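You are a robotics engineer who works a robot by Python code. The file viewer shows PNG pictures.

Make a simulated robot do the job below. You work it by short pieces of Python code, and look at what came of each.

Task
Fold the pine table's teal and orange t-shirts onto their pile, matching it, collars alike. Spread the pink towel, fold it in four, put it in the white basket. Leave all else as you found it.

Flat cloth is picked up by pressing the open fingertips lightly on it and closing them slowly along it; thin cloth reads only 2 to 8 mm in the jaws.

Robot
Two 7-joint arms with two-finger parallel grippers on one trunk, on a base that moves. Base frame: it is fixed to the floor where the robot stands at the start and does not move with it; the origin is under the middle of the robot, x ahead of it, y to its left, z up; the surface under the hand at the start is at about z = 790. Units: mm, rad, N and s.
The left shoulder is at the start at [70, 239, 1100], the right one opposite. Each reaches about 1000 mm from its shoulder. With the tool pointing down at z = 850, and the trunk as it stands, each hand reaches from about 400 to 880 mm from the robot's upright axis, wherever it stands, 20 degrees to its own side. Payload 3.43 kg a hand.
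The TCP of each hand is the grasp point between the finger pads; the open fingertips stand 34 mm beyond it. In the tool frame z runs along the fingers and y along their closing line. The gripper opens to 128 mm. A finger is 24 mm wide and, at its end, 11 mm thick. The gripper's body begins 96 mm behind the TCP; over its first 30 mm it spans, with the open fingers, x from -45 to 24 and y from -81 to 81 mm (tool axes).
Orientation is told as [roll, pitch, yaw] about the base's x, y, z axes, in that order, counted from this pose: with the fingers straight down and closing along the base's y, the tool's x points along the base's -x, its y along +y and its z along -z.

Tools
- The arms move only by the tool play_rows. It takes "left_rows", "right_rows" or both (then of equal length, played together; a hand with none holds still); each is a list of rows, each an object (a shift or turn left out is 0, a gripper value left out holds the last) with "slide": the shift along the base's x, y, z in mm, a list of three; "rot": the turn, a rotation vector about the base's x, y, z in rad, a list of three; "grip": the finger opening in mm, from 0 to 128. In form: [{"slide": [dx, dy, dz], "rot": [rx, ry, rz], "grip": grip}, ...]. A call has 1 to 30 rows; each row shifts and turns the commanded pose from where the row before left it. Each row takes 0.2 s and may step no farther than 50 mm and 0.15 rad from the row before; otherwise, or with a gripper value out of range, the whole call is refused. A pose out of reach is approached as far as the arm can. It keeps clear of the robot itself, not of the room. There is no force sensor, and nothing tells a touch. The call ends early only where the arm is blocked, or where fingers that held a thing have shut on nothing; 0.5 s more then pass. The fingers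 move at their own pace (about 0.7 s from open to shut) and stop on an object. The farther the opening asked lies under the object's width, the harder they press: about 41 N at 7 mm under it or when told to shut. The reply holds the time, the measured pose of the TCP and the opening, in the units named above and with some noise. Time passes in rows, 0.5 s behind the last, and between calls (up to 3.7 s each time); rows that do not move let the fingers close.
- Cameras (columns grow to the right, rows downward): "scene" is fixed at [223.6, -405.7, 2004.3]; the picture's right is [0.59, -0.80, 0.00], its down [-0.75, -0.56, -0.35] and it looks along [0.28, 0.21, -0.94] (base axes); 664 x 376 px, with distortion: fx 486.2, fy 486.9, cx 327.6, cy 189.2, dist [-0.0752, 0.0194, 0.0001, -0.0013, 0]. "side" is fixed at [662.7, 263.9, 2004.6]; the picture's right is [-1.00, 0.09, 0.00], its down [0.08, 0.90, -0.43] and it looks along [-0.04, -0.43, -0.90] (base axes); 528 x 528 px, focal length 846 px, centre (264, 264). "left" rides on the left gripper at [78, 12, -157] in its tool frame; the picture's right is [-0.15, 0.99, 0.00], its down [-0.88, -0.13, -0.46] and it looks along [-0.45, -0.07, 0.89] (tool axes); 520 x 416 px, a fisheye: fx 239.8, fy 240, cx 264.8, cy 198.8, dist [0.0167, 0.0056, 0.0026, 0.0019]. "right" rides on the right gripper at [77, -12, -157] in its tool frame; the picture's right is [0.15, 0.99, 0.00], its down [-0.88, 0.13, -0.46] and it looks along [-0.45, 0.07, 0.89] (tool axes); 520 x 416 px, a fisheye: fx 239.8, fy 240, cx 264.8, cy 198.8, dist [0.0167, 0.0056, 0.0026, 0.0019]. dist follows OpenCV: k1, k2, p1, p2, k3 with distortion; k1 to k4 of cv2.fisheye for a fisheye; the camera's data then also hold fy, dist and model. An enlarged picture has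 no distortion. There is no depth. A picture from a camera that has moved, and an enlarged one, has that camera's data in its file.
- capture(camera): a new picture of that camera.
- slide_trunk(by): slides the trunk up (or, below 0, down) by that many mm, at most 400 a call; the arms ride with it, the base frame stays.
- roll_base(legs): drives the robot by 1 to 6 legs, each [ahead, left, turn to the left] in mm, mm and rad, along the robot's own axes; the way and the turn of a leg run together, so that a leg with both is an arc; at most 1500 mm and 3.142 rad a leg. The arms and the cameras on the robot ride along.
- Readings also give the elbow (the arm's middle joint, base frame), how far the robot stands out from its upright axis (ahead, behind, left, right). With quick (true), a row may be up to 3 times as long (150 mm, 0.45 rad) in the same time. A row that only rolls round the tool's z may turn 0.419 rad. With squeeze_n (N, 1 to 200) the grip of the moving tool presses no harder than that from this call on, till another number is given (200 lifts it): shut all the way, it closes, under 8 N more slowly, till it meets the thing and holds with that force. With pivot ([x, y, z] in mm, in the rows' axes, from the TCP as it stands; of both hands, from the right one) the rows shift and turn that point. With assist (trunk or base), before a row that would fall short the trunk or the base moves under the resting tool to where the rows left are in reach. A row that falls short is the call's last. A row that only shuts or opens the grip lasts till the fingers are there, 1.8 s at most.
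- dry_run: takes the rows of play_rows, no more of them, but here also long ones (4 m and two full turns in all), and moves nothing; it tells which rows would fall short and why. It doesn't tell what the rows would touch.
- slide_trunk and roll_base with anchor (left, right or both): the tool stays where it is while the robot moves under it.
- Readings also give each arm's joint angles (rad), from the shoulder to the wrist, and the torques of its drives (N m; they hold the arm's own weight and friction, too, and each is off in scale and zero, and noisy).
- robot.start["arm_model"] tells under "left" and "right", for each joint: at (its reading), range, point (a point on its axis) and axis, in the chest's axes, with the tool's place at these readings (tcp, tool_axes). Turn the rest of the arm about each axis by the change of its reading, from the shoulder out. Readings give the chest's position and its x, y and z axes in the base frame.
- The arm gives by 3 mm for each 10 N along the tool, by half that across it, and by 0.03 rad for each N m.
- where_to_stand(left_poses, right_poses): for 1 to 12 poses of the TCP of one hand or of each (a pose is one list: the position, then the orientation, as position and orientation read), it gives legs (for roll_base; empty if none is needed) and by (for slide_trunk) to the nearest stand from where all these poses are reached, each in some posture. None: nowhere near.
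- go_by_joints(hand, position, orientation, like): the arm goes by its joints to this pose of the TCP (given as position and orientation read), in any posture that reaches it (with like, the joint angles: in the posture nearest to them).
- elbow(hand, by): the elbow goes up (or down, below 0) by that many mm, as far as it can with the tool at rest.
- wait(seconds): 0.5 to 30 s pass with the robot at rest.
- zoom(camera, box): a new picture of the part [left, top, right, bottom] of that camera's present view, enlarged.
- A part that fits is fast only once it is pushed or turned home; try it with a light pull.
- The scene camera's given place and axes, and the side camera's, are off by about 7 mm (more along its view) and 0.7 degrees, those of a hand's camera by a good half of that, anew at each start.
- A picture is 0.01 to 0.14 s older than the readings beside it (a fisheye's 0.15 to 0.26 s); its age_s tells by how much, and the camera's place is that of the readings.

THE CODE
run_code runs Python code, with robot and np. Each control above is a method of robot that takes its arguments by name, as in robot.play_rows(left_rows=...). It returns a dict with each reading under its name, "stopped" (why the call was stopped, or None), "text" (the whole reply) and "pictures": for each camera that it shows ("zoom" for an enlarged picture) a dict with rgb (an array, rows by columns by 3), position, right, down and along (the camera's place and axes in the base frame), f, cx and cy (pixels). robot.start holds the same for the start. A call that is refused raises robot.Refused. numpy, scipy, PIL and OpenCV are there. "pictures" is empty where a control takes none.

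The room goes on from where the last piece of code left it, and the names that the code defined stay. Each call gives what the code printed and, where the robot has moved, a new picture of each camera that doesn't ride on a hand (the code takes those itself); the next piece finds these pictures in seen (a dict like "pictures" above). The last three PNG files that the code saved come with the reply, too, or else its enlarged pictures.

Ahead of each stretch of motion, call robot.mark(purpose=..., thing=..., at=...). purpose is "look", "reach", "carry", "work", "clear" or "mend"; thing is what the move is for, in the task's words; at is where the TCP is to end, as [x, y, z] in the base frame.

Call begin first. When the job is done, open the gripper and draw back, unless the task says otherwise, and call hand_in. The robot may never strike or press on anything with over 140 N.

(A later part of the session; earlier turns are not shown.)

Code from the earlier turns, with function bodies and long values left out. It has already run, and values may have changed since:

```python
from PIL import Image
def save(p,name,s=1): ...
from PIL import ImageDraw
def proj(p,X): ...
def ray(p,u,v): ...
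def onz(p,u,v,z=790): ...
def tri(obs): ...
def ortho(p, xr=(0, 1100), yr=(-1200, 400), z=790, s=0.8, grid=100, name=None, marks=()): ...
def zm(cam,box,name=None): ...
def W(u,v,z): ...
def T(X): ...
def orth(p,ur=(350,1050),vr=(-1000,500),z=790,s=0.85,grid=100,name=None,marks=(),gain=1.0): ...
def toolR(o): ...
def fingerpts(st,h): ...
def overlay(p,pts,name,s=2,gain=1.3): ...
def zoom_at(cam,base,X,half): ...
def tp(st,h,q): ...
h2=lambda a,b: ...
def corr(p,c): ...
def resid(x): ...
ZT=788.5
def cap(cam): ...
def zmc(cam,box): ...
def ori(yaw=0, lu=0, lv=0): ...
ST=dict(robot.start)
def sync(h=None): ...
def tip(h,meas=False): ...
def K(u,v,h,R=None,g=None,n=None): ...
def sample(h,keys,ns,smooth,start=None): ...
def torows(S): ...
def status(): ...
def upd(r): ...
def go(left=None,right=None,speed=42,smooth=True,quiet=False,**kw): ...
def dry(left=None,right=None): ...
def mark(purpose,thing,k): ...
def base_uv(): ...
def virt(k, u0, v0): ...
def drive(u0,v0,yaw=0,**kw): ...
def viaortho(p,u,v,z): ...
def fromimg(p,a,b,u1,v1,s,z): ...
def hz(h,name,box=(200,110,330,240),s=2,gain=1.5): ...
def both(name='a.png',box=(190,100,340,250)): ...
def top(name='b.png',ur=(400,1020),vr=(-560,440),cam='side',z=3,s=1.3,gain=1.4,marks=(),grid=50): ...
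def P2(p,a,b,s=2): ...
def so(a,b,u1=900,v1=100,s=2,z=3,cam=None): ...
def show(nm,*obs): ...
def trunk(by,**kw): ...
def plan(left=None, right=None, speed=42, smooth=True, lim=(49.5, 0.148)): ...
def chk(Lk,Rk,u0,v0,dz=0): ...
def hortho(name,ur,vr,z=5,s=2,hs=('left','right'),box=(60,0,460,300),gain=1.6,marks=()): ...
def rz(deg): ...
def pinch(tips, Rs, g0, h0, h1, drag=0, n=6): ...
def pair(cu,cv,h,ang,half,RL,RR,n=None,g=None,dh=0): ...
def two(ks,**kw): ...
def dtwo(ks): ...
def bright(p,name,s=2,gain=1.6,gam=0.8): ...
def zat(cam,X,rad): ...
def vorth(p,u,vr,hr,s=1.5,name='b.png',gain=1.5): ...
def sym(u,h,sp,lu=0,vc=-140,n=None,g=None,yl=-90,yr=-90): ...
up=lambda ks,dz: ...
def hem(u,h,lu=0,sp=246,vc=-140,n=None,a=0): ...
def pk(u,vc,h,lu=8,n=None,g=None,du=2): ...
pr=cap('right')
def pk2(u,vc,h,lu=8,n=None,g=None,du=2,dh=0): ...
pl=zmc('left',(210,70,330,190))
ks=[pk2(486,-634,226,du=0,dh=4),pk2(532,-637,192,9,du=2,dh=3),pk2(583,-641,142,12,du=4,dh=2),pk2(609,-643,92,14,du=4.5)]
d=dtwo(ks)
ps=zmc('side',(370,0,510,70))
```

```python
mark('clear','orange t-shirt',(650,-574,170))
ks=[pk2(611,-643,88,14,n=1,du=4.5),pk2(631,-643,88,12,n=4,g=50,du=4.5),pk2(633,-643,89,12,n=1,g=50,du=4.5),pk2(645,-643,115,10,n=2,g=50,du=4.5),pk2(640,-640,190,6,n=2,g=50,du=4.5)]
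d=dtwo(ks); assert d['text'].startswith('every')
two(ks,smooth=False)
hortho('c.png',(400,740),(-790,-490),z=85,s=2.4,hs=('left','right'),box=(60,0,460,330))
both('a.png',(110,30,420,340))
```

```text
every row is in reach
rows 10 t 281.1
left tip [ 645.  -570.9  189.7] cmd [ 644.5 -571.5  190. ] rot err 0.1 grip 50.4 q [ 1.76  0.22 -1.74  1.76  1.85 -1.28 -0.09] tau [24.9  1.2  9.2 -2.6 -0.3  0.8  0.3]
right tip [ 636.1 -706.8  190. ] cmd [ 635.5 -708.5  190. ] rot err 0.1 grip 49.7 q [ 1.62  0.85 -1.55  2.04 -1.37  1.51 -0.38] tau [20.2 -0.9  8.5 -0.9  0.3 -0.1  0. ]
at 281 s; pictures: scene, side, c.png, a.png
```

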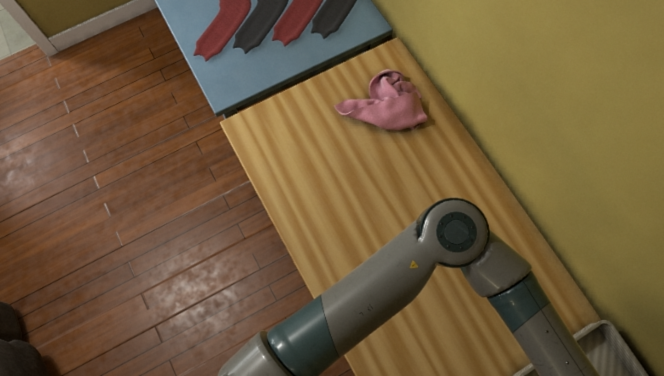

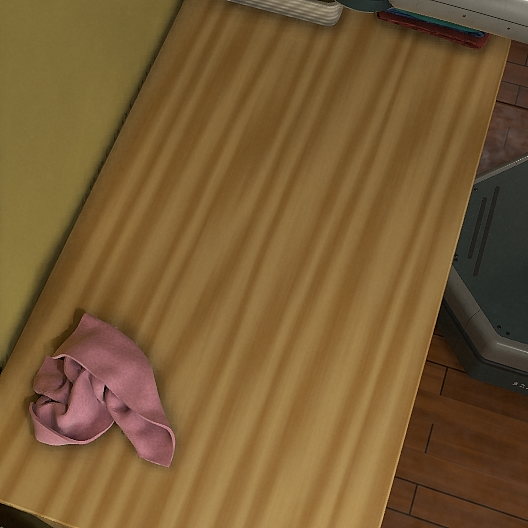

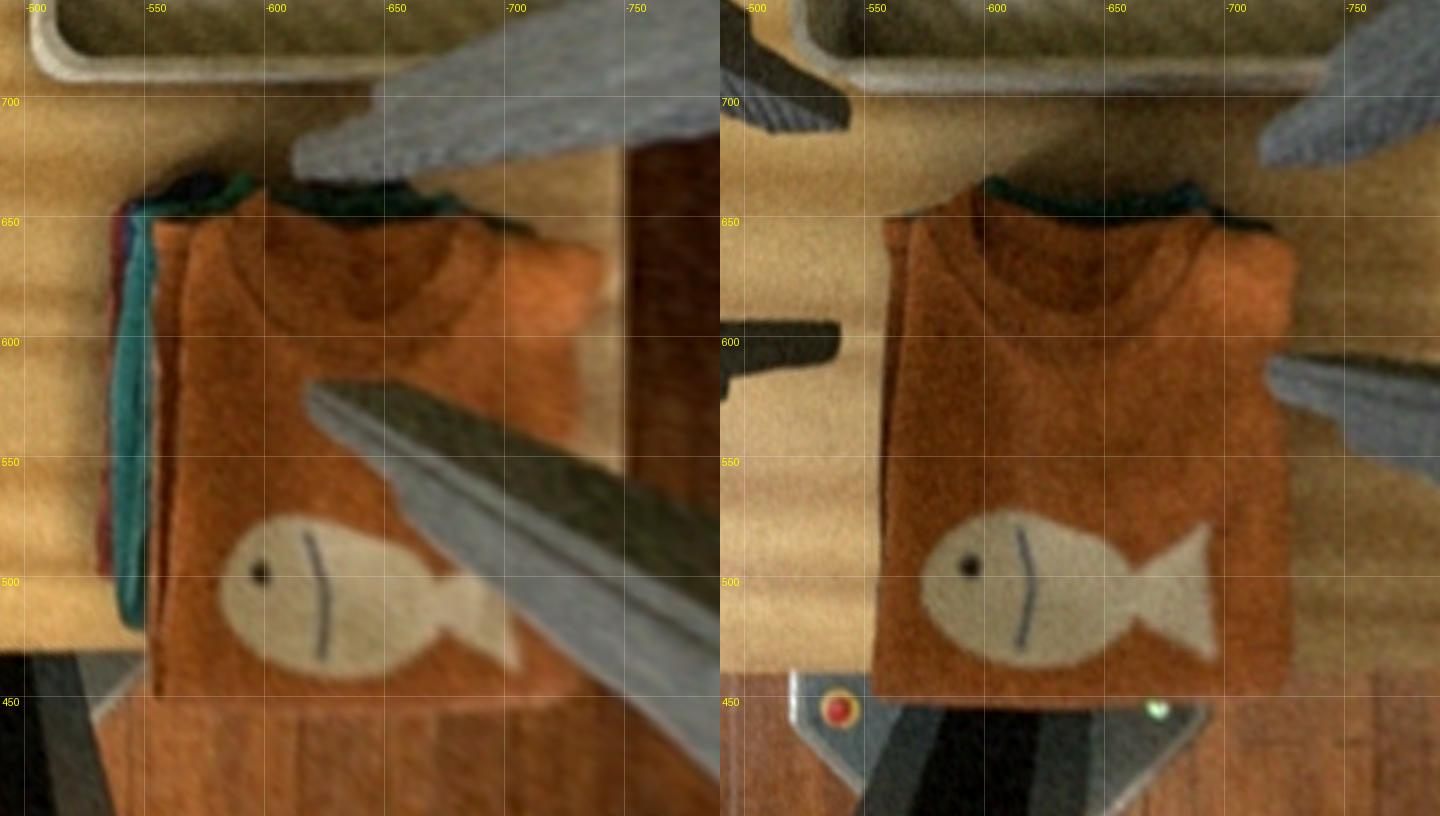

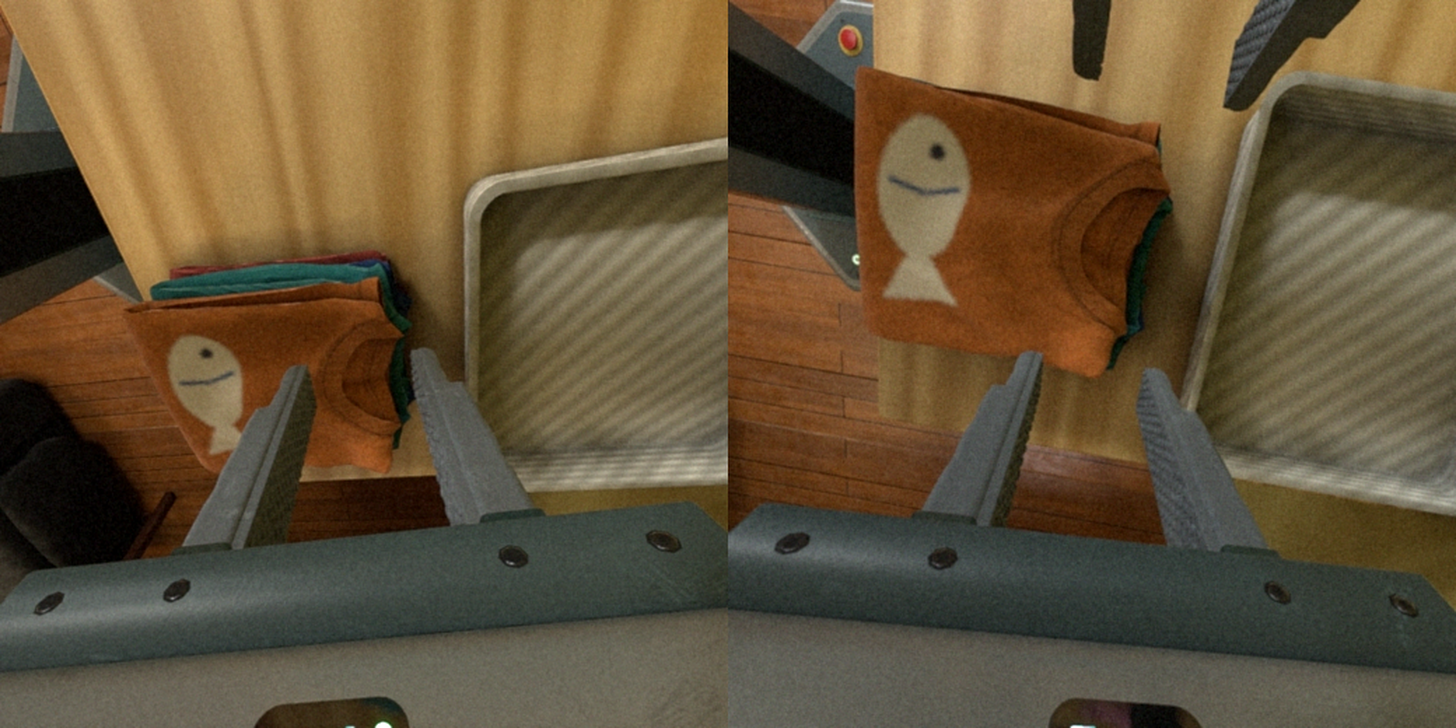

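```python
X=W(840,250,ZT+15)
pa=zat('side',X,150); bright(pa,'a.png',2,1.7)
pb=zat('scene',X,130); bright(pb,'b.png',1.8,1.6)
top('c.png',(680,1000),(110,400),cam='side',z=10,s=3.2,gain=1.7)
```

```text
at 281 s; pictures: a.png, b.png, c.png
```

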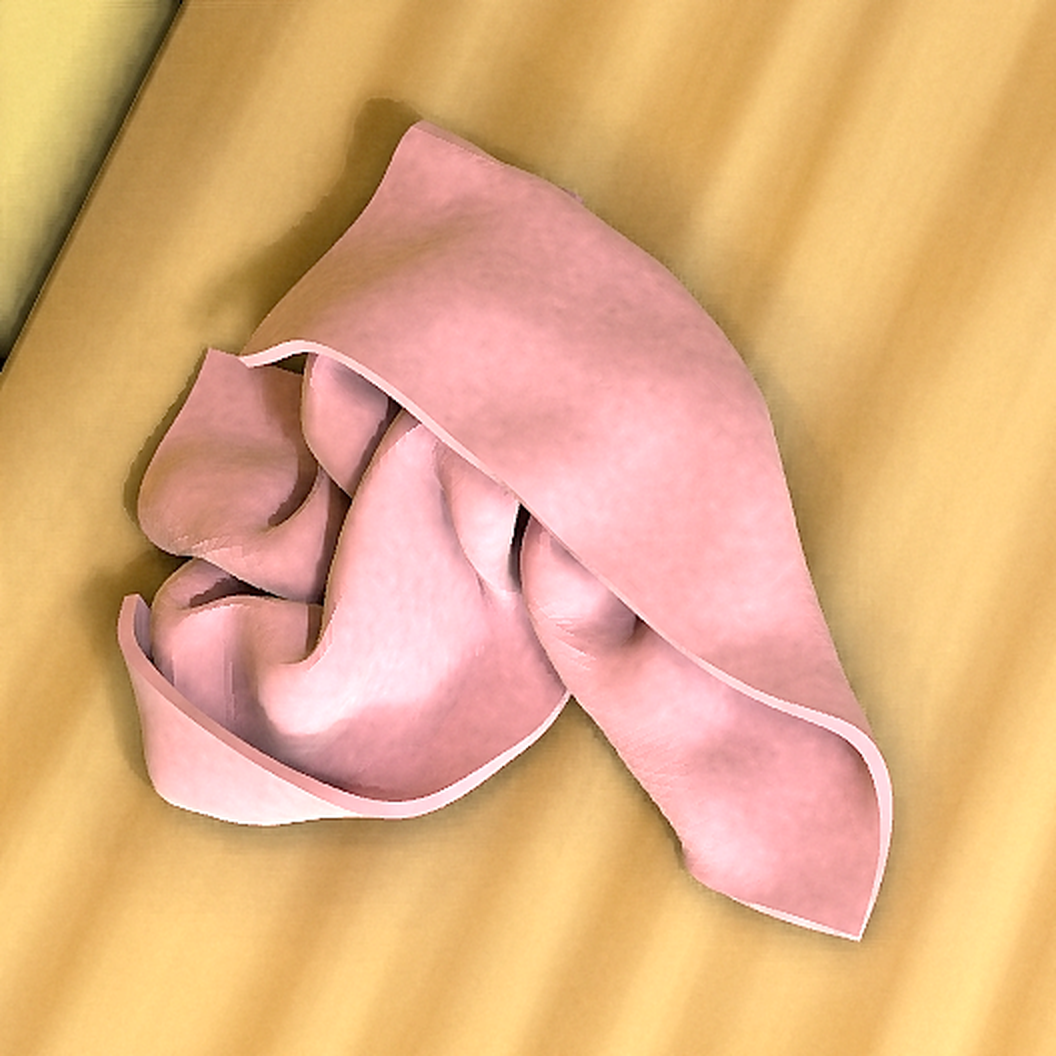

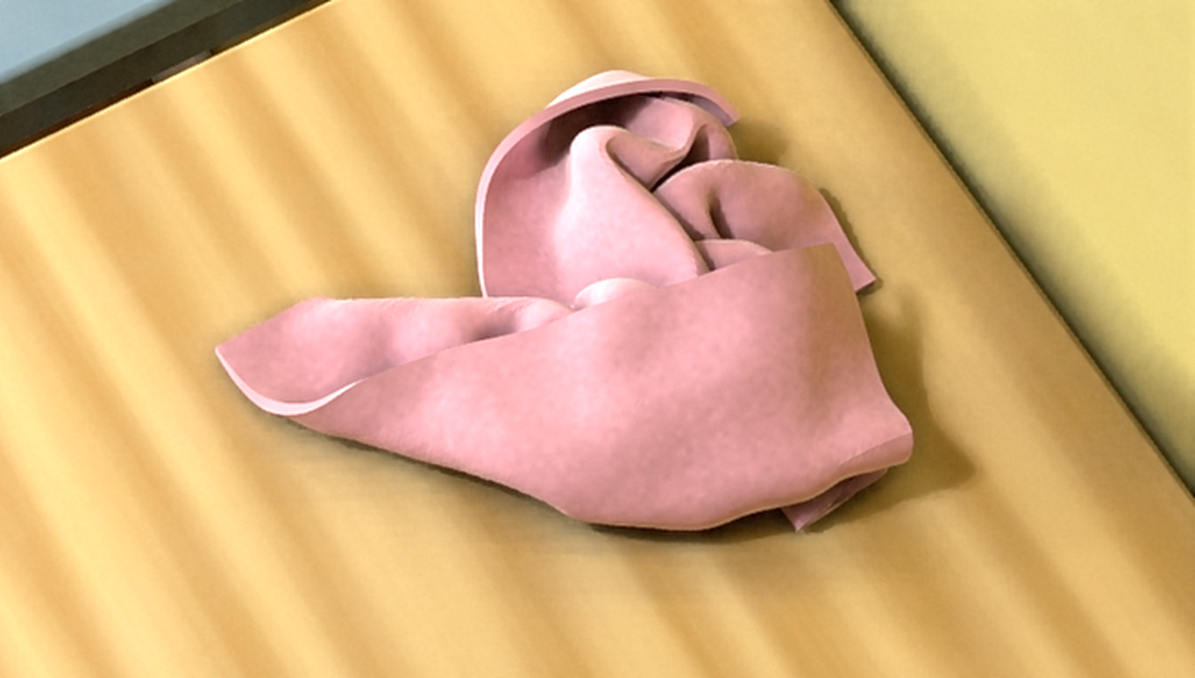

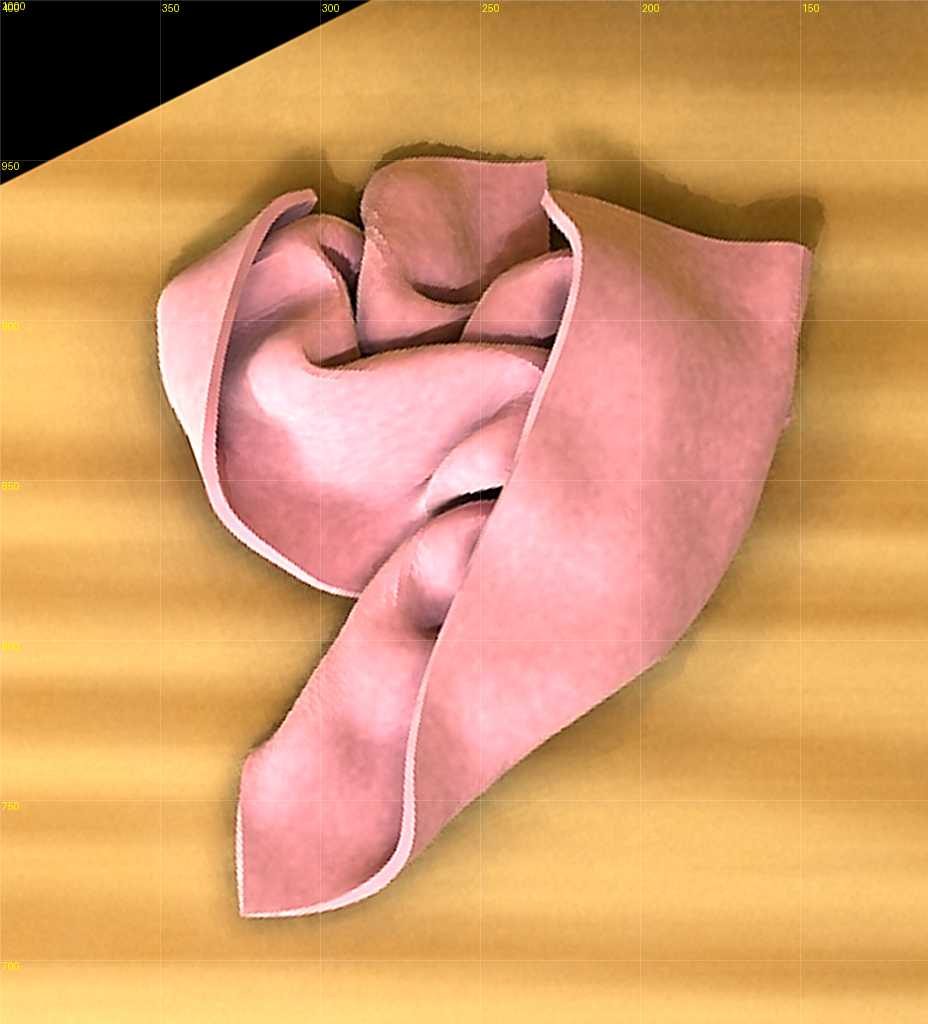

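```python
for nm,a,b in [('A',(860,938),(216,350)),('B',(241,360),(834,245)),('C',(210,349),(877,280)),('D',(130,597),(738,120)),('fold tip',(420,123),(912,440))]:
    show(nm,P2(pa,*a,2),P2(pb,*b,1.8))
X=W(920,215,ZT+30)
pa2=zat('side',X,60); bright(pa2,'a.png',1.8,1.3)
pb2=zat('scene',X,55); bright(pb2,'b.png',1.8,1.3)
```

```text
A [714.1 323.7   8.1] [array([-0.2, -0.1]), array([-0. , -0.1])]
B [930.4 235.8  36.7] [array([-0.8, -0.4]), array([-0.5,  0.1])]
C [951.5 228.4   5.3] [array([-0.6, -0.3]), array([-0.4,  0. ])]
D [933.6 305.1  25.9] [array([0.1, 0.1]), array([ 0.2, -0.3])]
fold tip [913.5 153.9  32.1] [array([-0.2, -0.1]), array([-0.1, -0.1])]
at 281 s; pictures: a.png, b.png
```

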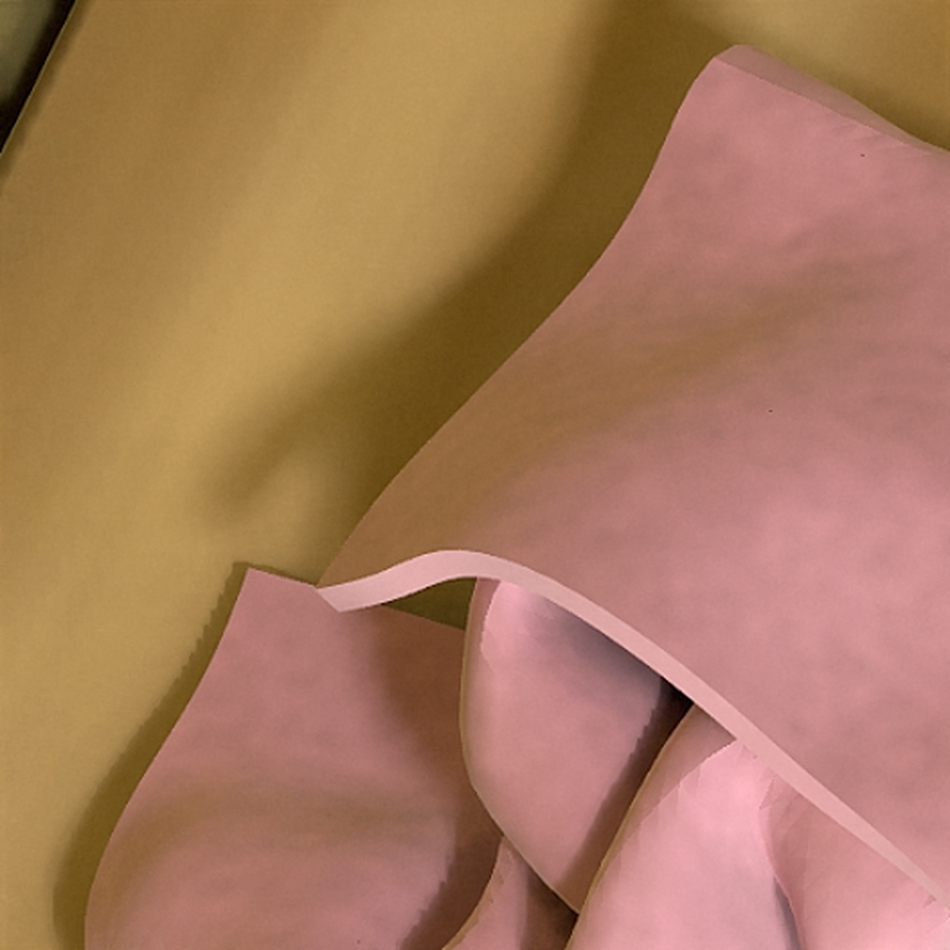

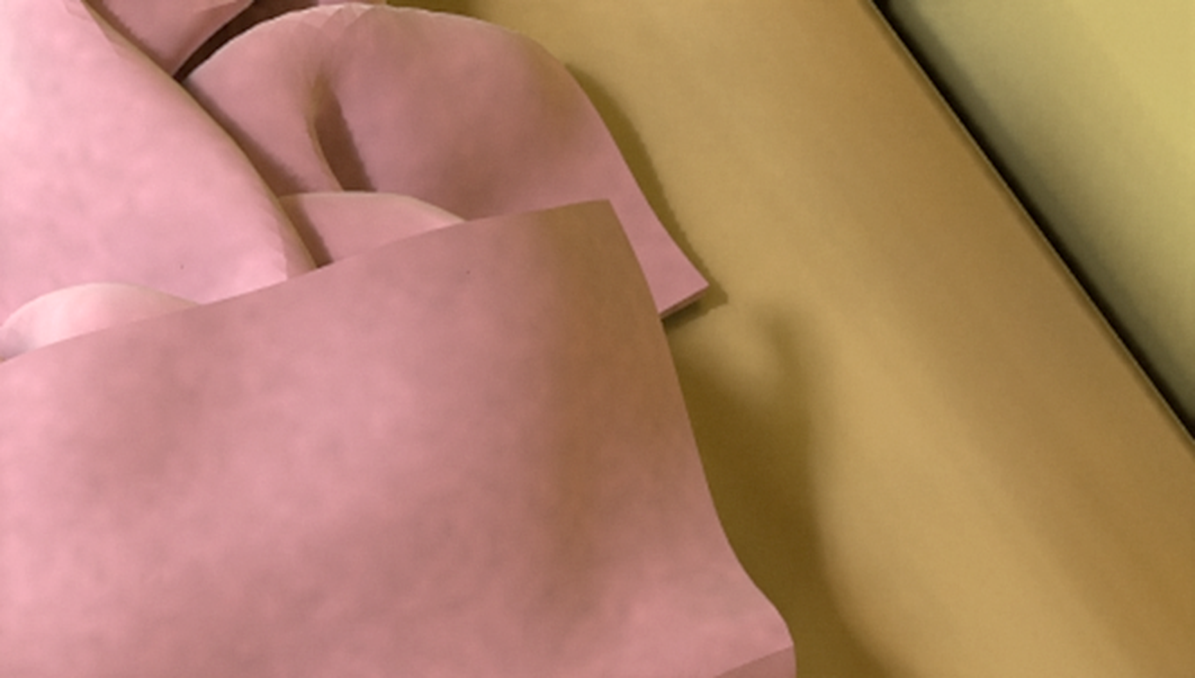

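```python
def curve3(p1,pts1,s1,p2,poly2,s2,hs=np.arange(0,90,.25)):
    poly=np.array(poly2,float)/s2-.5;P=np.vstack([np.linspace(poly[i],poly[i+1],60) for i in range(len(poly)-1)])
    out=[]
    for a in pts1:
        Xs=np.array([onz(*P2(p1,*a,s1),ZT+h) for h in hs]);uv=proj(p2,Xs)
        d=np.linalg.norm(uv[:,None]-P[None],axis=2).min(1);i=d.argmin()
        out.append(T(Xs[i])-[0,0,ZT]);print(a,np.round(out[-1],1),round(d[i],1))
    return np.array(out)
print('edge AB');e1=curve3(pa2,[(317,587),(380,571),(450,550),(520,565),(600,612),(700,686),(800,766),(945,878)],1.8,pb2,[(609,200),(560,205),(470,221),(400,239),(317,268),(200,305),(100,331),(0,361)],1.8)
print('edge B-fold');e2=curve3(pa2,[(317,587),(370,508),(440,430),(520,345),(600,258),(650,178),(680,108),(714,58)],1.8,pb2,[(609,200),(640,260),(662,320),(682,400),(705,490),(730,550),(775,612),(794,645)],1.8)
print('AB long');e3=curve3(pa,[(241,358),(300,340),(360,364),(440,425),(520,497),(600,575),(700,655),(780,699),(850,725),(885,775),(890,840),(878,890),(860,938)],2,pb,[(834,245),(770,253),(700,275),(660,287),(575,310),(480,338),(420,358),(355,381),(320,402),(290,404),(260,396),(235,375),(218,348)],1.8)
print(np.linalg.norm(np.diff(e3,axis=0),axis=1).sum())
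```

```text
edge AB
(317, 587) [930.1 235.6  38.2] 0.2
(380, 571) [920.4 233.6  47.8] 0.2
(450, 550) [909.8 231.   58.2] 0.1
(520, 565) [899.3 231.3  63.5] 0.4
(600, 612) [887.8 233.7  64. ] 0.2
(700, 686) [874.  237.5  60.8] 0.2
(800, 766) [860.1 241.7  56.8] 0.2
(945, 878) [839.5 248.   53.2] 0.4
edge B-fold
(317, 587) [940.1 229.3  11.2] 0.2
(370, 508) [932.  222.   28.2] 0.1
(440, 430) [928.2 210.   28. ] 0.1
(520, 345) [922.9 197.2  29.8] 0.2
(600, 258) [921.1 181.5  22. ] 0.1
(650, 178) [909.2 178.3  51.5] 0.1
(680, 108) [917.7 161.9  28.2] 0.0
(714, 58) [911.9 158.3  41. ] 0.0
AB long
(241, 358) [929.9 235.6  37.5] 0.1
(300, 340) [909.3 230.6  58.2] 0.3
(360, 364) [888.7 233.1  64.8] 0.2
(440, 425) [863.  240.5  59. ] 0.2
(520, 497) [836.9 250.3  51. ] 0.3
(600, 575) [810.7 261.   40.5] 0.4
(700, 655) [778.7 270.9  32. ] 0.2
(780, 699) [754.  274.8  30.5] 0.1
(850, 725) [733.7 275.1  29.8] 0.1
(885, 775) [720.9 283.6  24.2] 0.1
(890, 840) [714.2 298.5  18.8] 0.1
(878, 890) [712.6 311.7  17. ] 0.0
(860, 938) [714.  323.8   8.5] 1.5
279.63343954322244
at 281 s; pictures: none, as the robot has not moved
```

```python
for k in ST:
    if 'joint' not in k and k not in('text','pictures'): print(k,ST[k])
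print(base_uv())
for h in ('left','right'): print(h,[np.round(j['range'],2) for j in robot.start['arm_model'][h]['joints']] if 'joints' in robot.start['arm_model'][h] else robot.start['arm_model'][h].keys())
pl=cap('left');bright(pl,'a.png',2,1.5)
p=zmc('scene',(0,0,400,376));bright(p,'b.png',1.5,1.6)
```

```text
stopped None
t 281.1
left_position [358.2, -782.9, 1011.7]
left_orientation [-0.107, -0.14, -1.988]
left_grip_width 50.4
left_elbow [477.0, -436.0, 1295.0]
right_position [290.2, -911.7, 1012.0]
right_orientation [-0.105, 0.14, -2.0]
right_grip_width 49.7
right_elbow [31.0, -1160.0, 1234.0]
trunk travel left (down, up) [-699.0, 241.0]
robot x, y, heading [-91.0, -516.0, -0.42]
stands out [600.0, 300.0, 360.0, 610.0]
chest position [-87.9, -517.1, 1218.5]
chest axes [[0.9124, -0.4092, -0.0046], [0.4092, 0.9124, 0.0012], [0.0037, -0.003, 1.0]]
arm_model {'left': {'at': [1.7928, 0.33353, -1.5968, 1.12382, 1.73817, -1.7017, 0.79971], 'range': [[-1.15192, 2.96706], [-0.40143, 2.56563], [-2.56563, 2.56563], [0.03491, 2.51327], [-2.86234, 2.86234], [-2.00713, 2.00713], [-3.00197, 3.00197]], 'point': [[65.6, 164.5, 0.4], [65.6, 240.7, 0.4], [183.9, 282.8, 27.5], [470.7, 350.2, 92.5], [567.6, 296.6, 112.6], [725.8, 134.1, 143.7], [726.1, 134.1, 88.7]], 'axis': [[0.0, -1.0, 0.0011], [-0.2241, 0.0011, 0.9746], [-0.9209, -0.3275, -0.2114], [0.2157, 0.0235, -0.9762], [-0.6909, 0.7101, -0.1356], [-0.7163, -0.6977, -0.0044], [-0.0067, 0.0005, 1.0]], 'slides': [False, False, False, False, False, False, False], 'tcp': [727.4, 134.0, -92.3], 'tool_axes': [[-1.0, -0.0012, -0.0067], [-0.0012, 1.0, -0.0005], [0.0067, -0.0005, -1.0]]}, 'right': {'at': [2.26963, 1.16082, -1.79385, 2.28184, -1.09153, 1.71042, -2.01725], 'range': [[-1.15192, 2.96706], [-0.40143, 2.56563], [-2.56563, 2.56563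], [0.03491, 2.51327], [-2.86234, 2.86234], [-2.00713, 2.00713], [-3.00197, 3.00197]], 'point': [[65.6, -162.1, 0.8], [65.6, -238.2, 0.9], [104.7, -356.0, 34.1], [222.8, -618.3, 125.1], [293.9, -536.4, 155.3], [391.6, -332.0, 187.6], [392.0, -332.0, 132.6]], 'axis': [[0.0, -1.0, 0.0011], [0.6463, -0.0009, -0.763], [0.3042, -0.9168, 0.2587], [-0.4756, 0.0891, 0.8752], [0.4268, 0.8933, 0.1409], [-0.9018, 0.432, -0.0071], [0.0072, -0.0014, -1.0]], 'slides': [False, False, False, False, False, False, False], 'tcp': [393.3, -332.3, -48.4], 'tool_axes': [[-1.0, 0.0002, -0.0072], [0.0002, 1.0, -0.0014], [0.0072, -0.0014, -1.0]]}}
(array([ 129.404, -507.732]), np.float64(0.23577260450542772))
left dict_keys(['at', 'range', 'point', 'axis', 'slides', 'tcp', 'tool_axes'])
right dict_keys(['at', 'range', 'point', 'axis', 'slides', 'tcp', 'tool_axes'])
at 281 s; pictures: a.png, b.png
```

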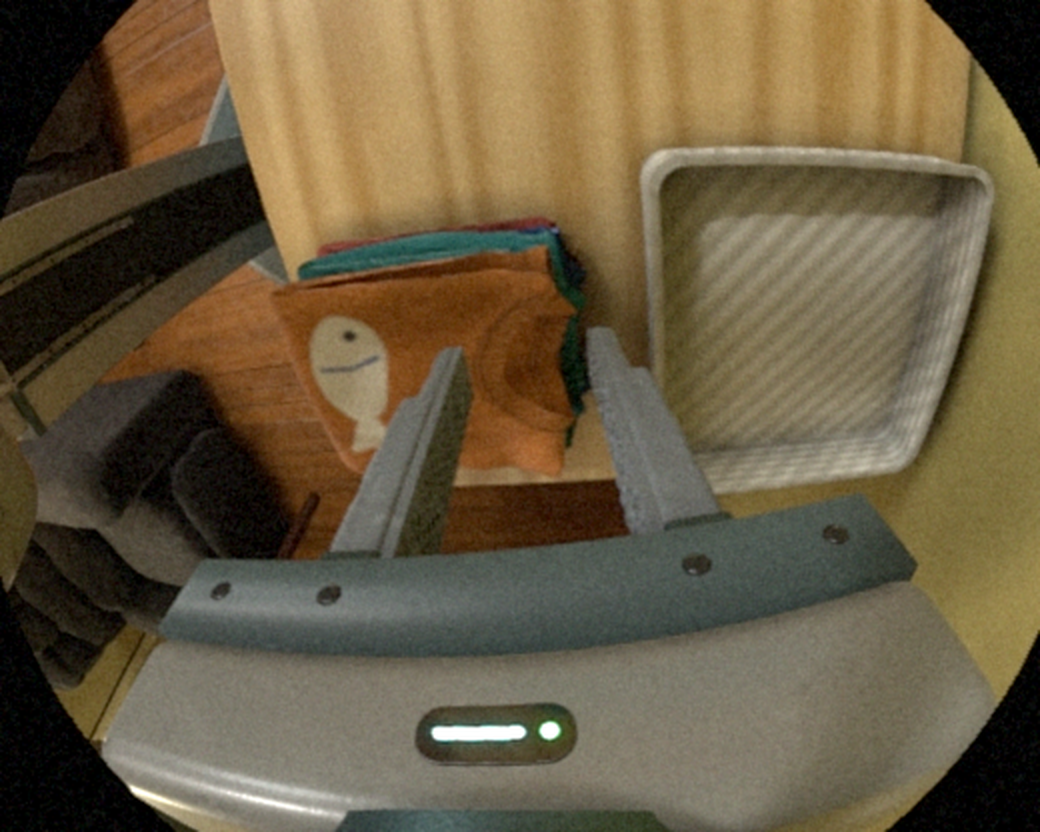

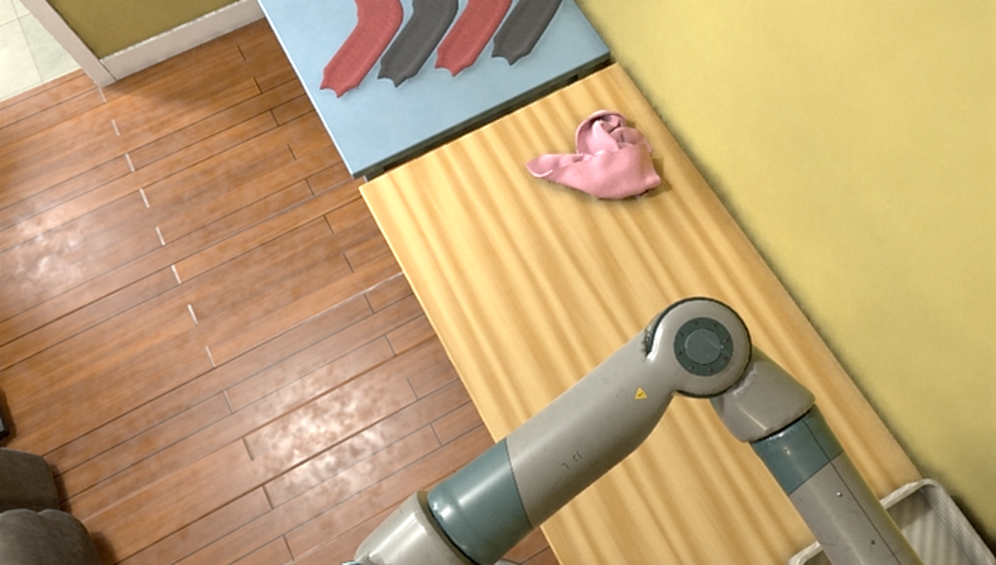

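```python
for z in (100,150,200,250,300):
    print(z,[np.round(T(onz(*P2(pr,*p,1.8),z))[:2]-[129.4,-507.7]) for p in [(345,40),(424,41),(314,243),(398,252),(275,183)]])
ps=cap('side')
for z in (100,150,200,250,300):
    print(z,[np.round(T(onz(ps,*p,z))[:2]-[129.4,-507.7]) for p in [(441,297),(472,372),(520,386),(476,182),(527,156)]])
bright(zmc('side',(400,130,528,410)),'a.png',2,2)
```

```text
100 [array([-194.,  328.]), array([ 43., 328.]), array([-195., -283.]), array([  67., -276.]), array([-352., -115.])]
150 [array([-168.,  308.]), array([ 58., 308.]), array([-169., -277.]), array([  81., -270.]), array([-319., -117.])]
200 [array([-142.,  287.]), array([ 74., 287.]), array([-143., -271.]), array([  96., -265.]), array([-287., -118.])]
250 [array([-117.,  267.]), array([ 90., 267.]), array([-117., -265.]), array([ 110., -259.]), array([-254., -119.])]
300 [array([-91., 246.]), array([105., 247.]), array([ -91., -259.]), array([ 125., -253.]), array([-221., -121.])]
100 [array([233., 126.]), array([119., 289.]), array([  5., 286.]), array([ 225., -219.]), array([ 116., -339.])]
150 [array([237., 150.]), array([125., 308.]), array([ 15., 305.]), array([ 229., -186.]), array([ 123., -304.])]
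200 [array([240., 173.]), array([132., 327.]), array([ 24., 324.]), array([ 233., -154.]), array([ 129., -268.])]
250 [array([244., 197.]), array([138., 346.]), array([ 34., 343.]), array([ 237., -121.]), array([ 136., -233.])]
300 [array([247., 220.]), array([145., 365.]), array([ 43., 363.]), array([240., -89.]), array([ 143., -197.])]
at 281 s; pictures: a.png
```

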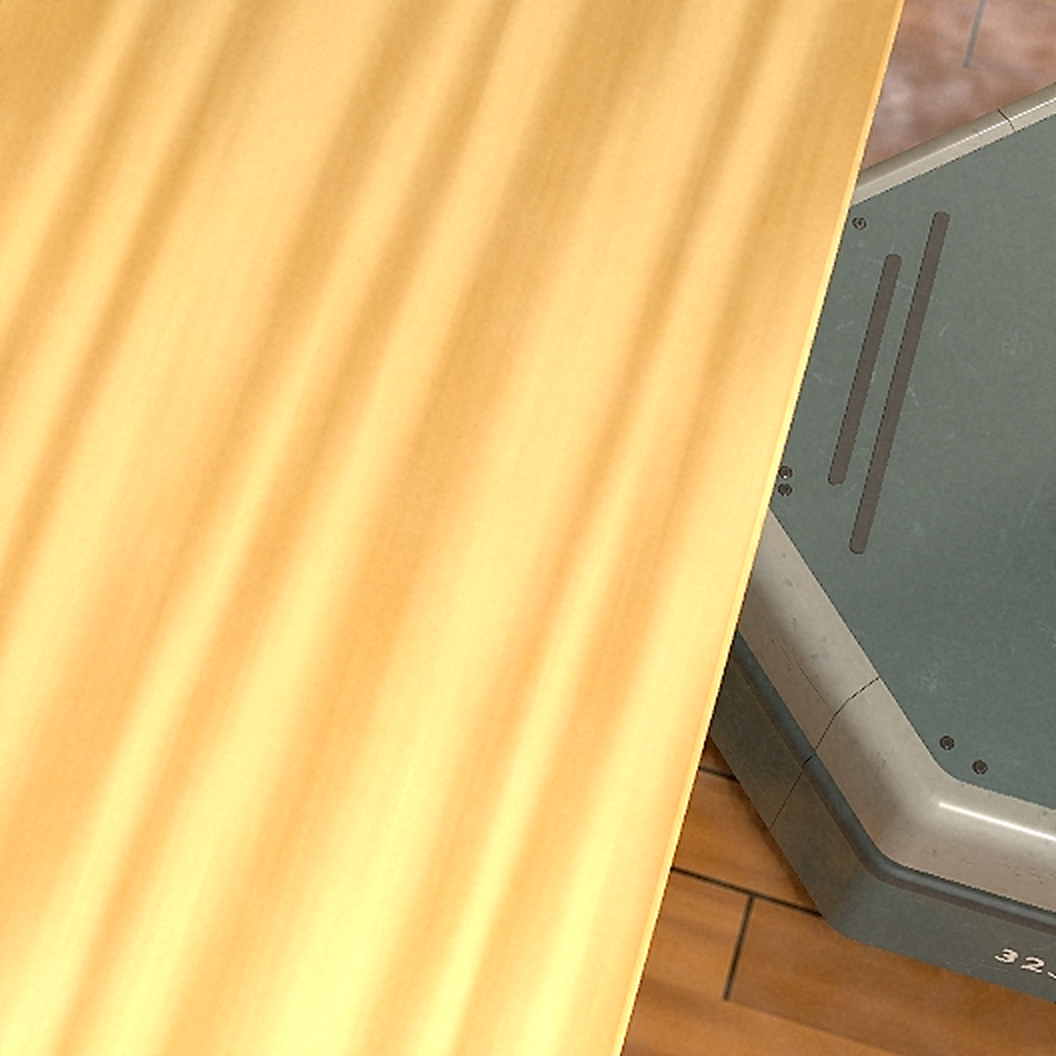

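```python
RB=ori(-180,-12,45);RA=ori(-150,-6,-6)
print(np.round([T(RB[:,i]) for i in range(3)],2))
GB=np.array([923,216,35.]);zB=T(RB[:,2])
Lk=[K(800,240,170,ori(-140,-6,20)),K(*(GB-60*zB),RB),K(*GB,RB)]
Rk=[K(680,170,130,ori(-125,-4,-6)),K(722,312,60,RA),K(722,312,1,RA)]
for v0 in (170,200,230):
    print(v0);chk(Lk,Rk,130,v0)
show('fold below',P2(pa2,465,740,1.8),P2(pb2,400,196,1.8))
show('C bump',P2(pa2,250,810,1.8),P2(pb2,480,60,1.8))
```

```text
[[ 0.98  0.08  0.19]
 [-0.08 -0.71  0.7 ]
 [ 0.19 -0.7  -0.69]]
170
every row is in reach
200
every row is in reach
230
every row is in reach
fold below [900.9 249.4  45. ] [array([7.1, 4.5]), array([ 6.1, -3.5])]
C bump [923.8 264.8  43.8] [array([-0.3, -0.1]), array([ 0.1, -0.5])]
at 281 s; pictures: scene, side
```

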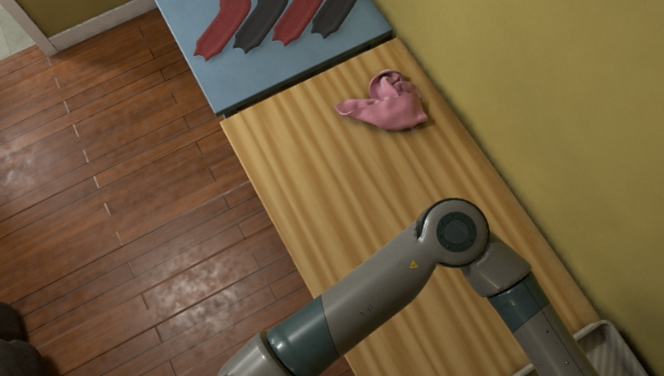

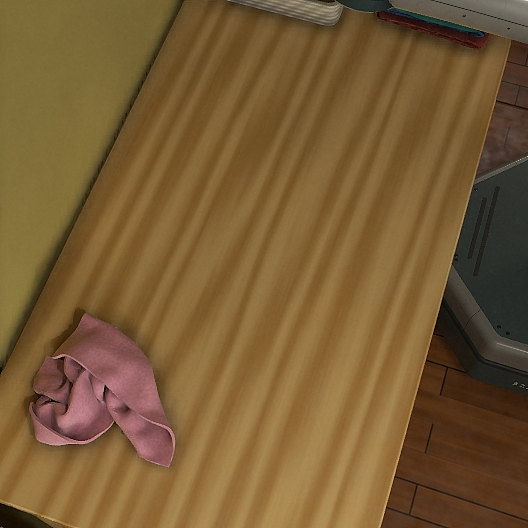

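```python
mark('reach','pink towel',(923,216,35))
drive(130,175)
RB=ori(-180,-12,42);zB=T(RB[:,2])
Lk=[K(790,235,170,ori(-138,-5,22),42),K(*(GB-66*zB),RB,42)]
Rk=[K(670,150,150,ori(-120,-3,-7),40),K(712,292,70,RA,38)]
d=dry(Lk,Rk); assert d['text'].startswith('every')
go(Lk,Rk)
pl=zmc('left',(170,60,370,260));bright(pl,'a.png',1.8,1.3)
pr=zmc('right',(170,60,370,260));bright(pr,'b.png',1.4,1.3)
```

```text
leg [  2.001 682.73   -0.004] stopped None base (array([130.202, 182.334]), np.float64(-0.05070629305998414))
left tip [646.9 116.7 189.7] cmd [646.9 116.7 189.7] rot err 0.0 grip 50.4 q [ 1.76  0.22 -1.74  1.76  1.85 -1.28 -0.09] tau [23.4  0.6  8.6 -2.8 -0.5  0.8  0.3]
right tip [637.2 -19.  190.1] cmd [637.2 -19.  190.1] rot err 0.0 grip 49.7 q [ 1.62  0.85 -1.55  2.04 -1.37  1.51 -0.38] tau [19.4  0.4  8.2 -1.4  0.2 -0.1 -0.1]
every row is in reach
rows 14 t 289.5
left tip [910.2 259.6  82.8] cmd [910.5 259.8  82.7] rot err 0.3 grip 41.4 q [ 1.26  0.54 -1.4   1.19  1.88 -0.91 -2.72] tau [28.   2.7  8.8  0.7 -0.2  1.1  0.3]
right tip [711.3 291.6  69.5] cmd [712. 292.  70.] rot err 0.4 grip 39.6 q [ 1.46  0.1  -1.67  1.6  -1.78  1.36  1.  ] tau [24.4 -0.4  8.8  0.4 -0.  -0.1 -0.1]
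at 290 s; pictures: scene, side, a.png, b.png
```

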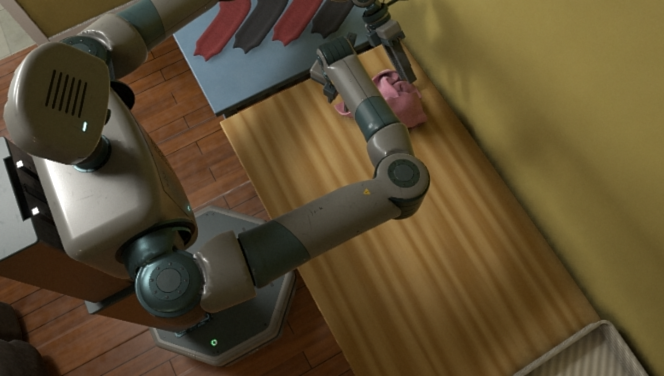

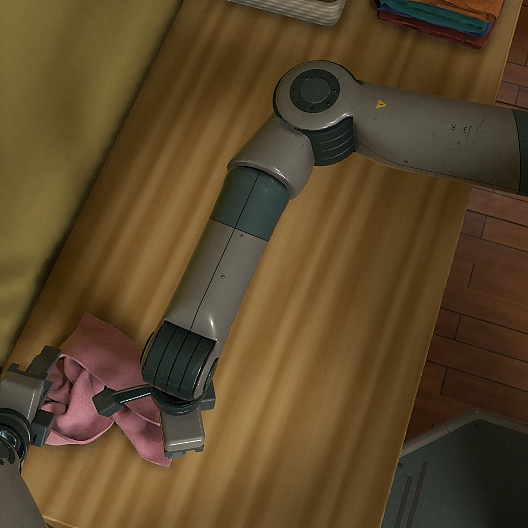

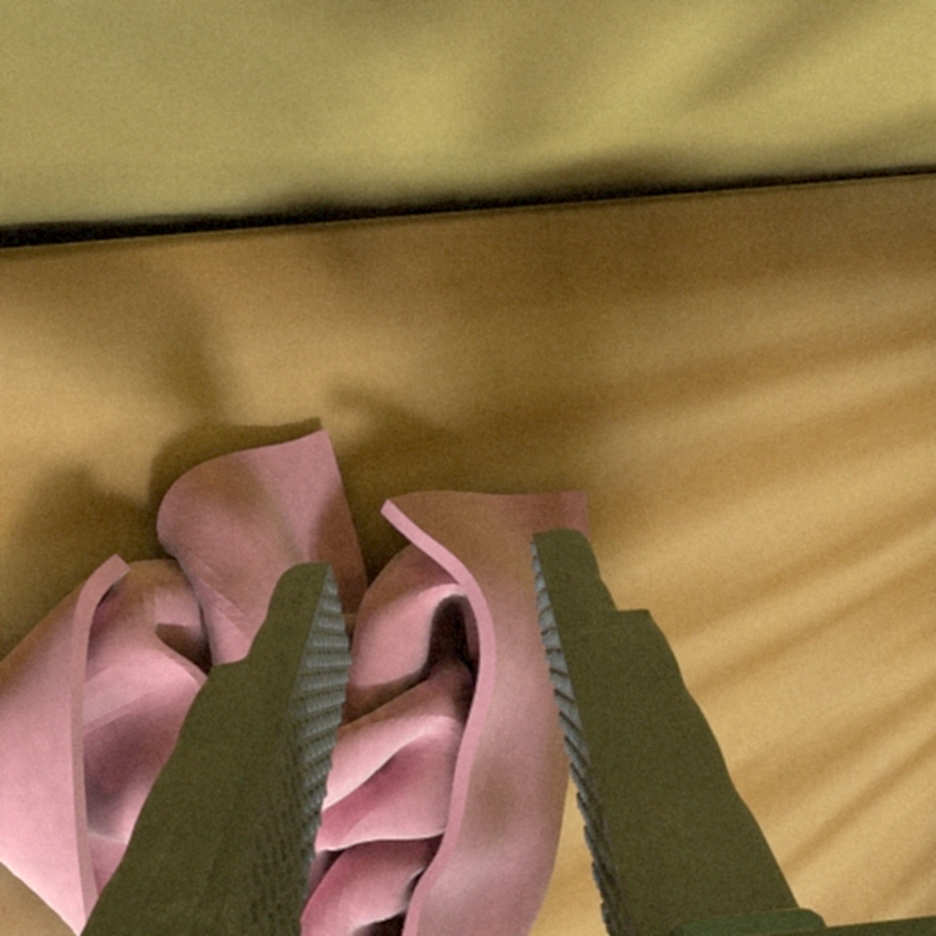

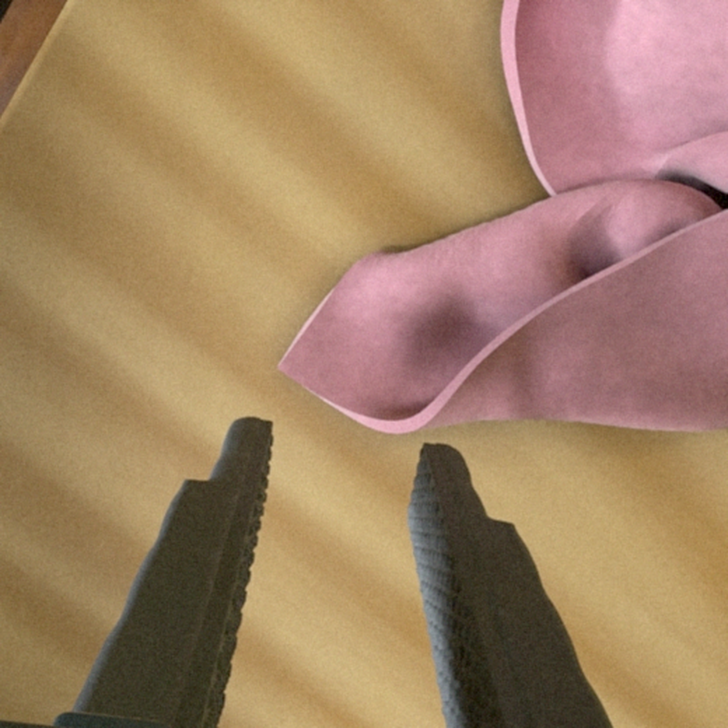

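```python
show('B top',P2(pl,387,499,1.8),P2(pa2,317,587,1.8),P2(pb2,609,200,1.8))
show('C',P2(pl,328,430,1.8),P2(pa2,247,569,1.8),P2(pb2,708,285,1.8))
show('A',P2(pr,279,367,1.4),P2(pa,860,938,2),P2(pb,216,350,1.8))
def fingers(p,s,c,R,g,name,gain=1.3,L=30):
    I=Image.fromarray(np.clip(p['rgb']*gain,0,255).astype(np.uint8));I=I.resize((int(I.width*s),int(I.height*s)),Image.LANCZOS);D=ImageDraw.Draw(I)
    C=W(c[0],c[1],c[2]+ZT)
    for sg,col in ((1,(0,255,0)),(-1,(0,255,255))):
        q=[C+R@np.array([x,sg*y,z]) for x,y,z in [(-12,g/2,-L),(-12,g/2,0),(12,g/2,0),(12,g/2,-L),(12,g/2,0),(12,g/2+11,0),(-12,g/2+11,0),(-12,g/2,0)]]
        D.line([tuple((a+.5)*s) for a in proj(p,np.array(q))],fill=col,width=2)
    I.save(name)
fingers(pl,1.8,GB,RB,42,'a.png')
fingers(pa2,1.6,GB,RB,42,'c.png')
GA=np.array([721,312,1.]);fingers(pr,1.4,GA,RA,38,'b.png')
```

```text
B top [928.6 235.6  40.5] [array([-0.1, -3.4]), array([ 3.6, -1.6]), array([-4.2, -1.7])]
C [948.8 228.3   9.5] [array([-1., -4.]), array([ 6.5, -4. ]), array([-5.1, -2.7])]
A [713.8 323.3   8.8] [array([-0.8, -1. ]), array([ 0.4, -1. ]), array([-0.1, -0. ])]
at 290 s; pictures: a.png, c.png, b.png
```

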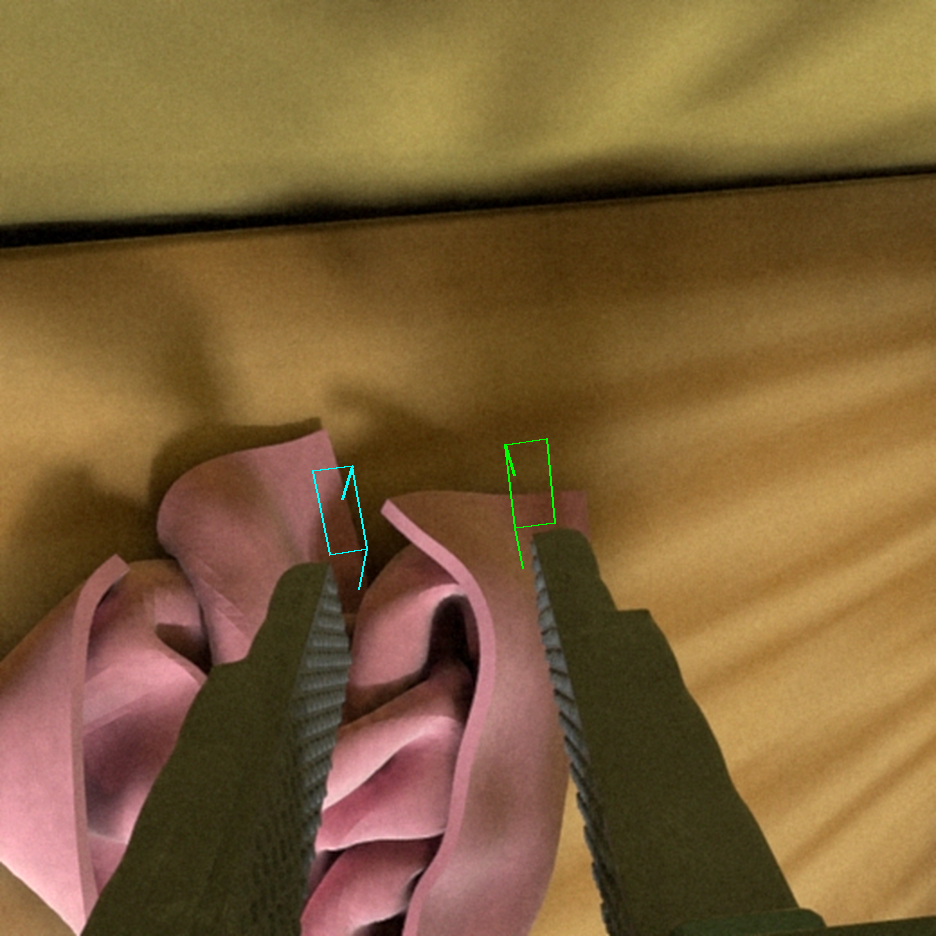

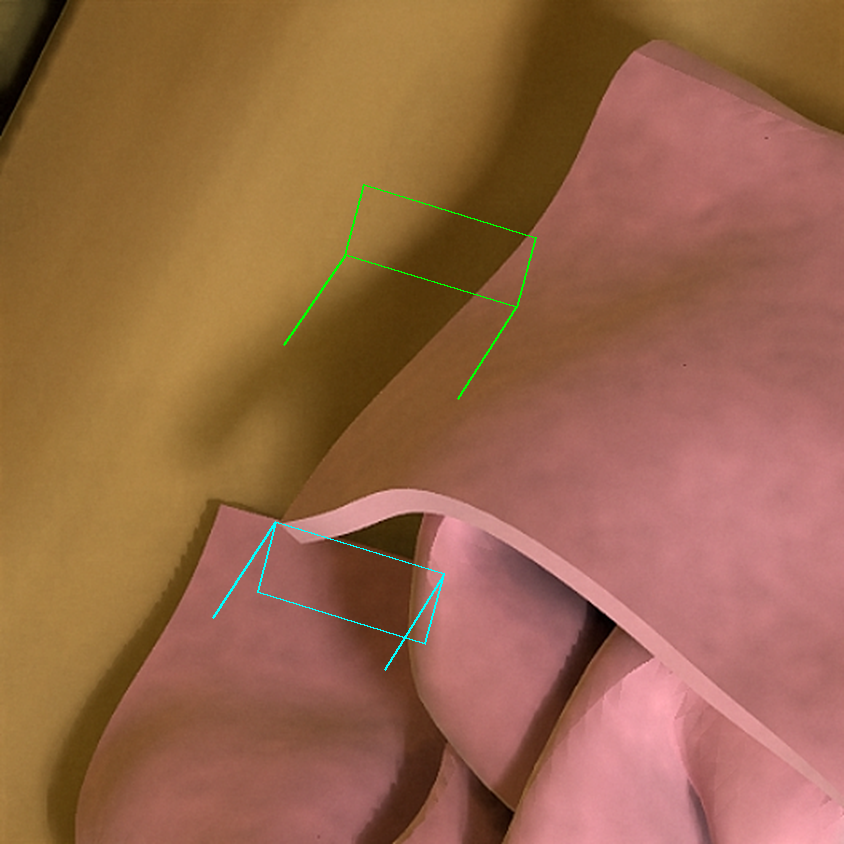

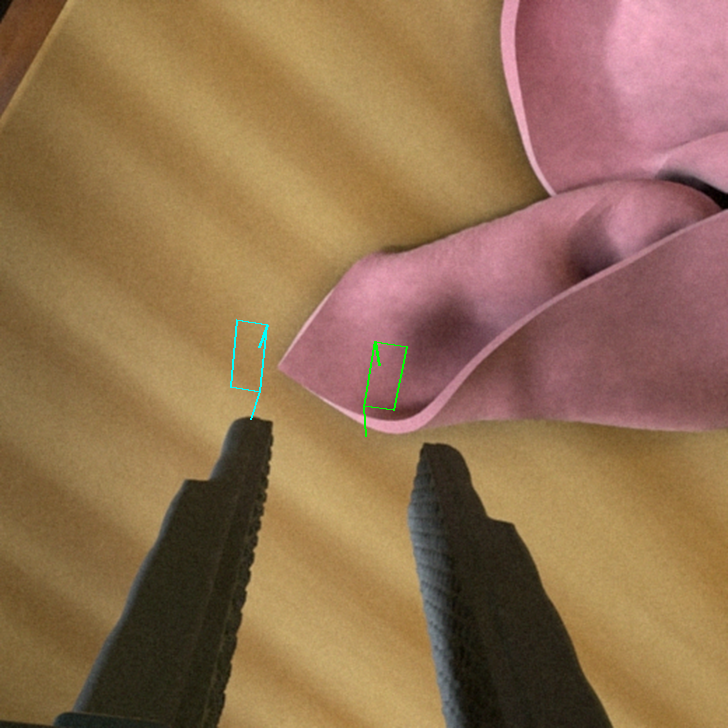

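```python
GB=np.array([922,217,35.]);GA=np.array([721,311.5,1.5]);RA=ori(-150,-4,-3)
Lk=[K(*(GB-20*zB),RB,42,n=2),K(*GB,RB,42,n=2)]
Rk=[K(721,311,22,RA,38,n=2),K(*GA,RA,38,n=2)]
d=dry(Lk,Rk); assert d['text'].startswith('every')
go(Lk,Rk,smooth=False)
both('a.png',(190,100,350,260))
p=zat('scene',W(920,215,ZT+30),70); bright(p,'b.png',1.5,1.4)
```

```text
every row is in reach
rows 4 t 291.0
left tip [921.3 216.5  35.7] cmd [922. 217.  35.] rot err 0.3 grip 41.4 q [ 1.2   0.42 -1.39  1.05  1.86 -0.87 -2.77] tau [27.6  1.8  8.   1.4  0.1  1.1  0.2]
right tip [719.9 310.4   5.9] cmd [721.  311.5   1.5] rot err 0.6 grip 39.6 q [ 1.38 -0.   -1.72  1.4  -1.81  1.34  0.92] tau [20.1 -1.8  4.9 -0.3  0.1 -0.4  0. ]
at 291 s; pictures: scene, side, a.png, b.png
```

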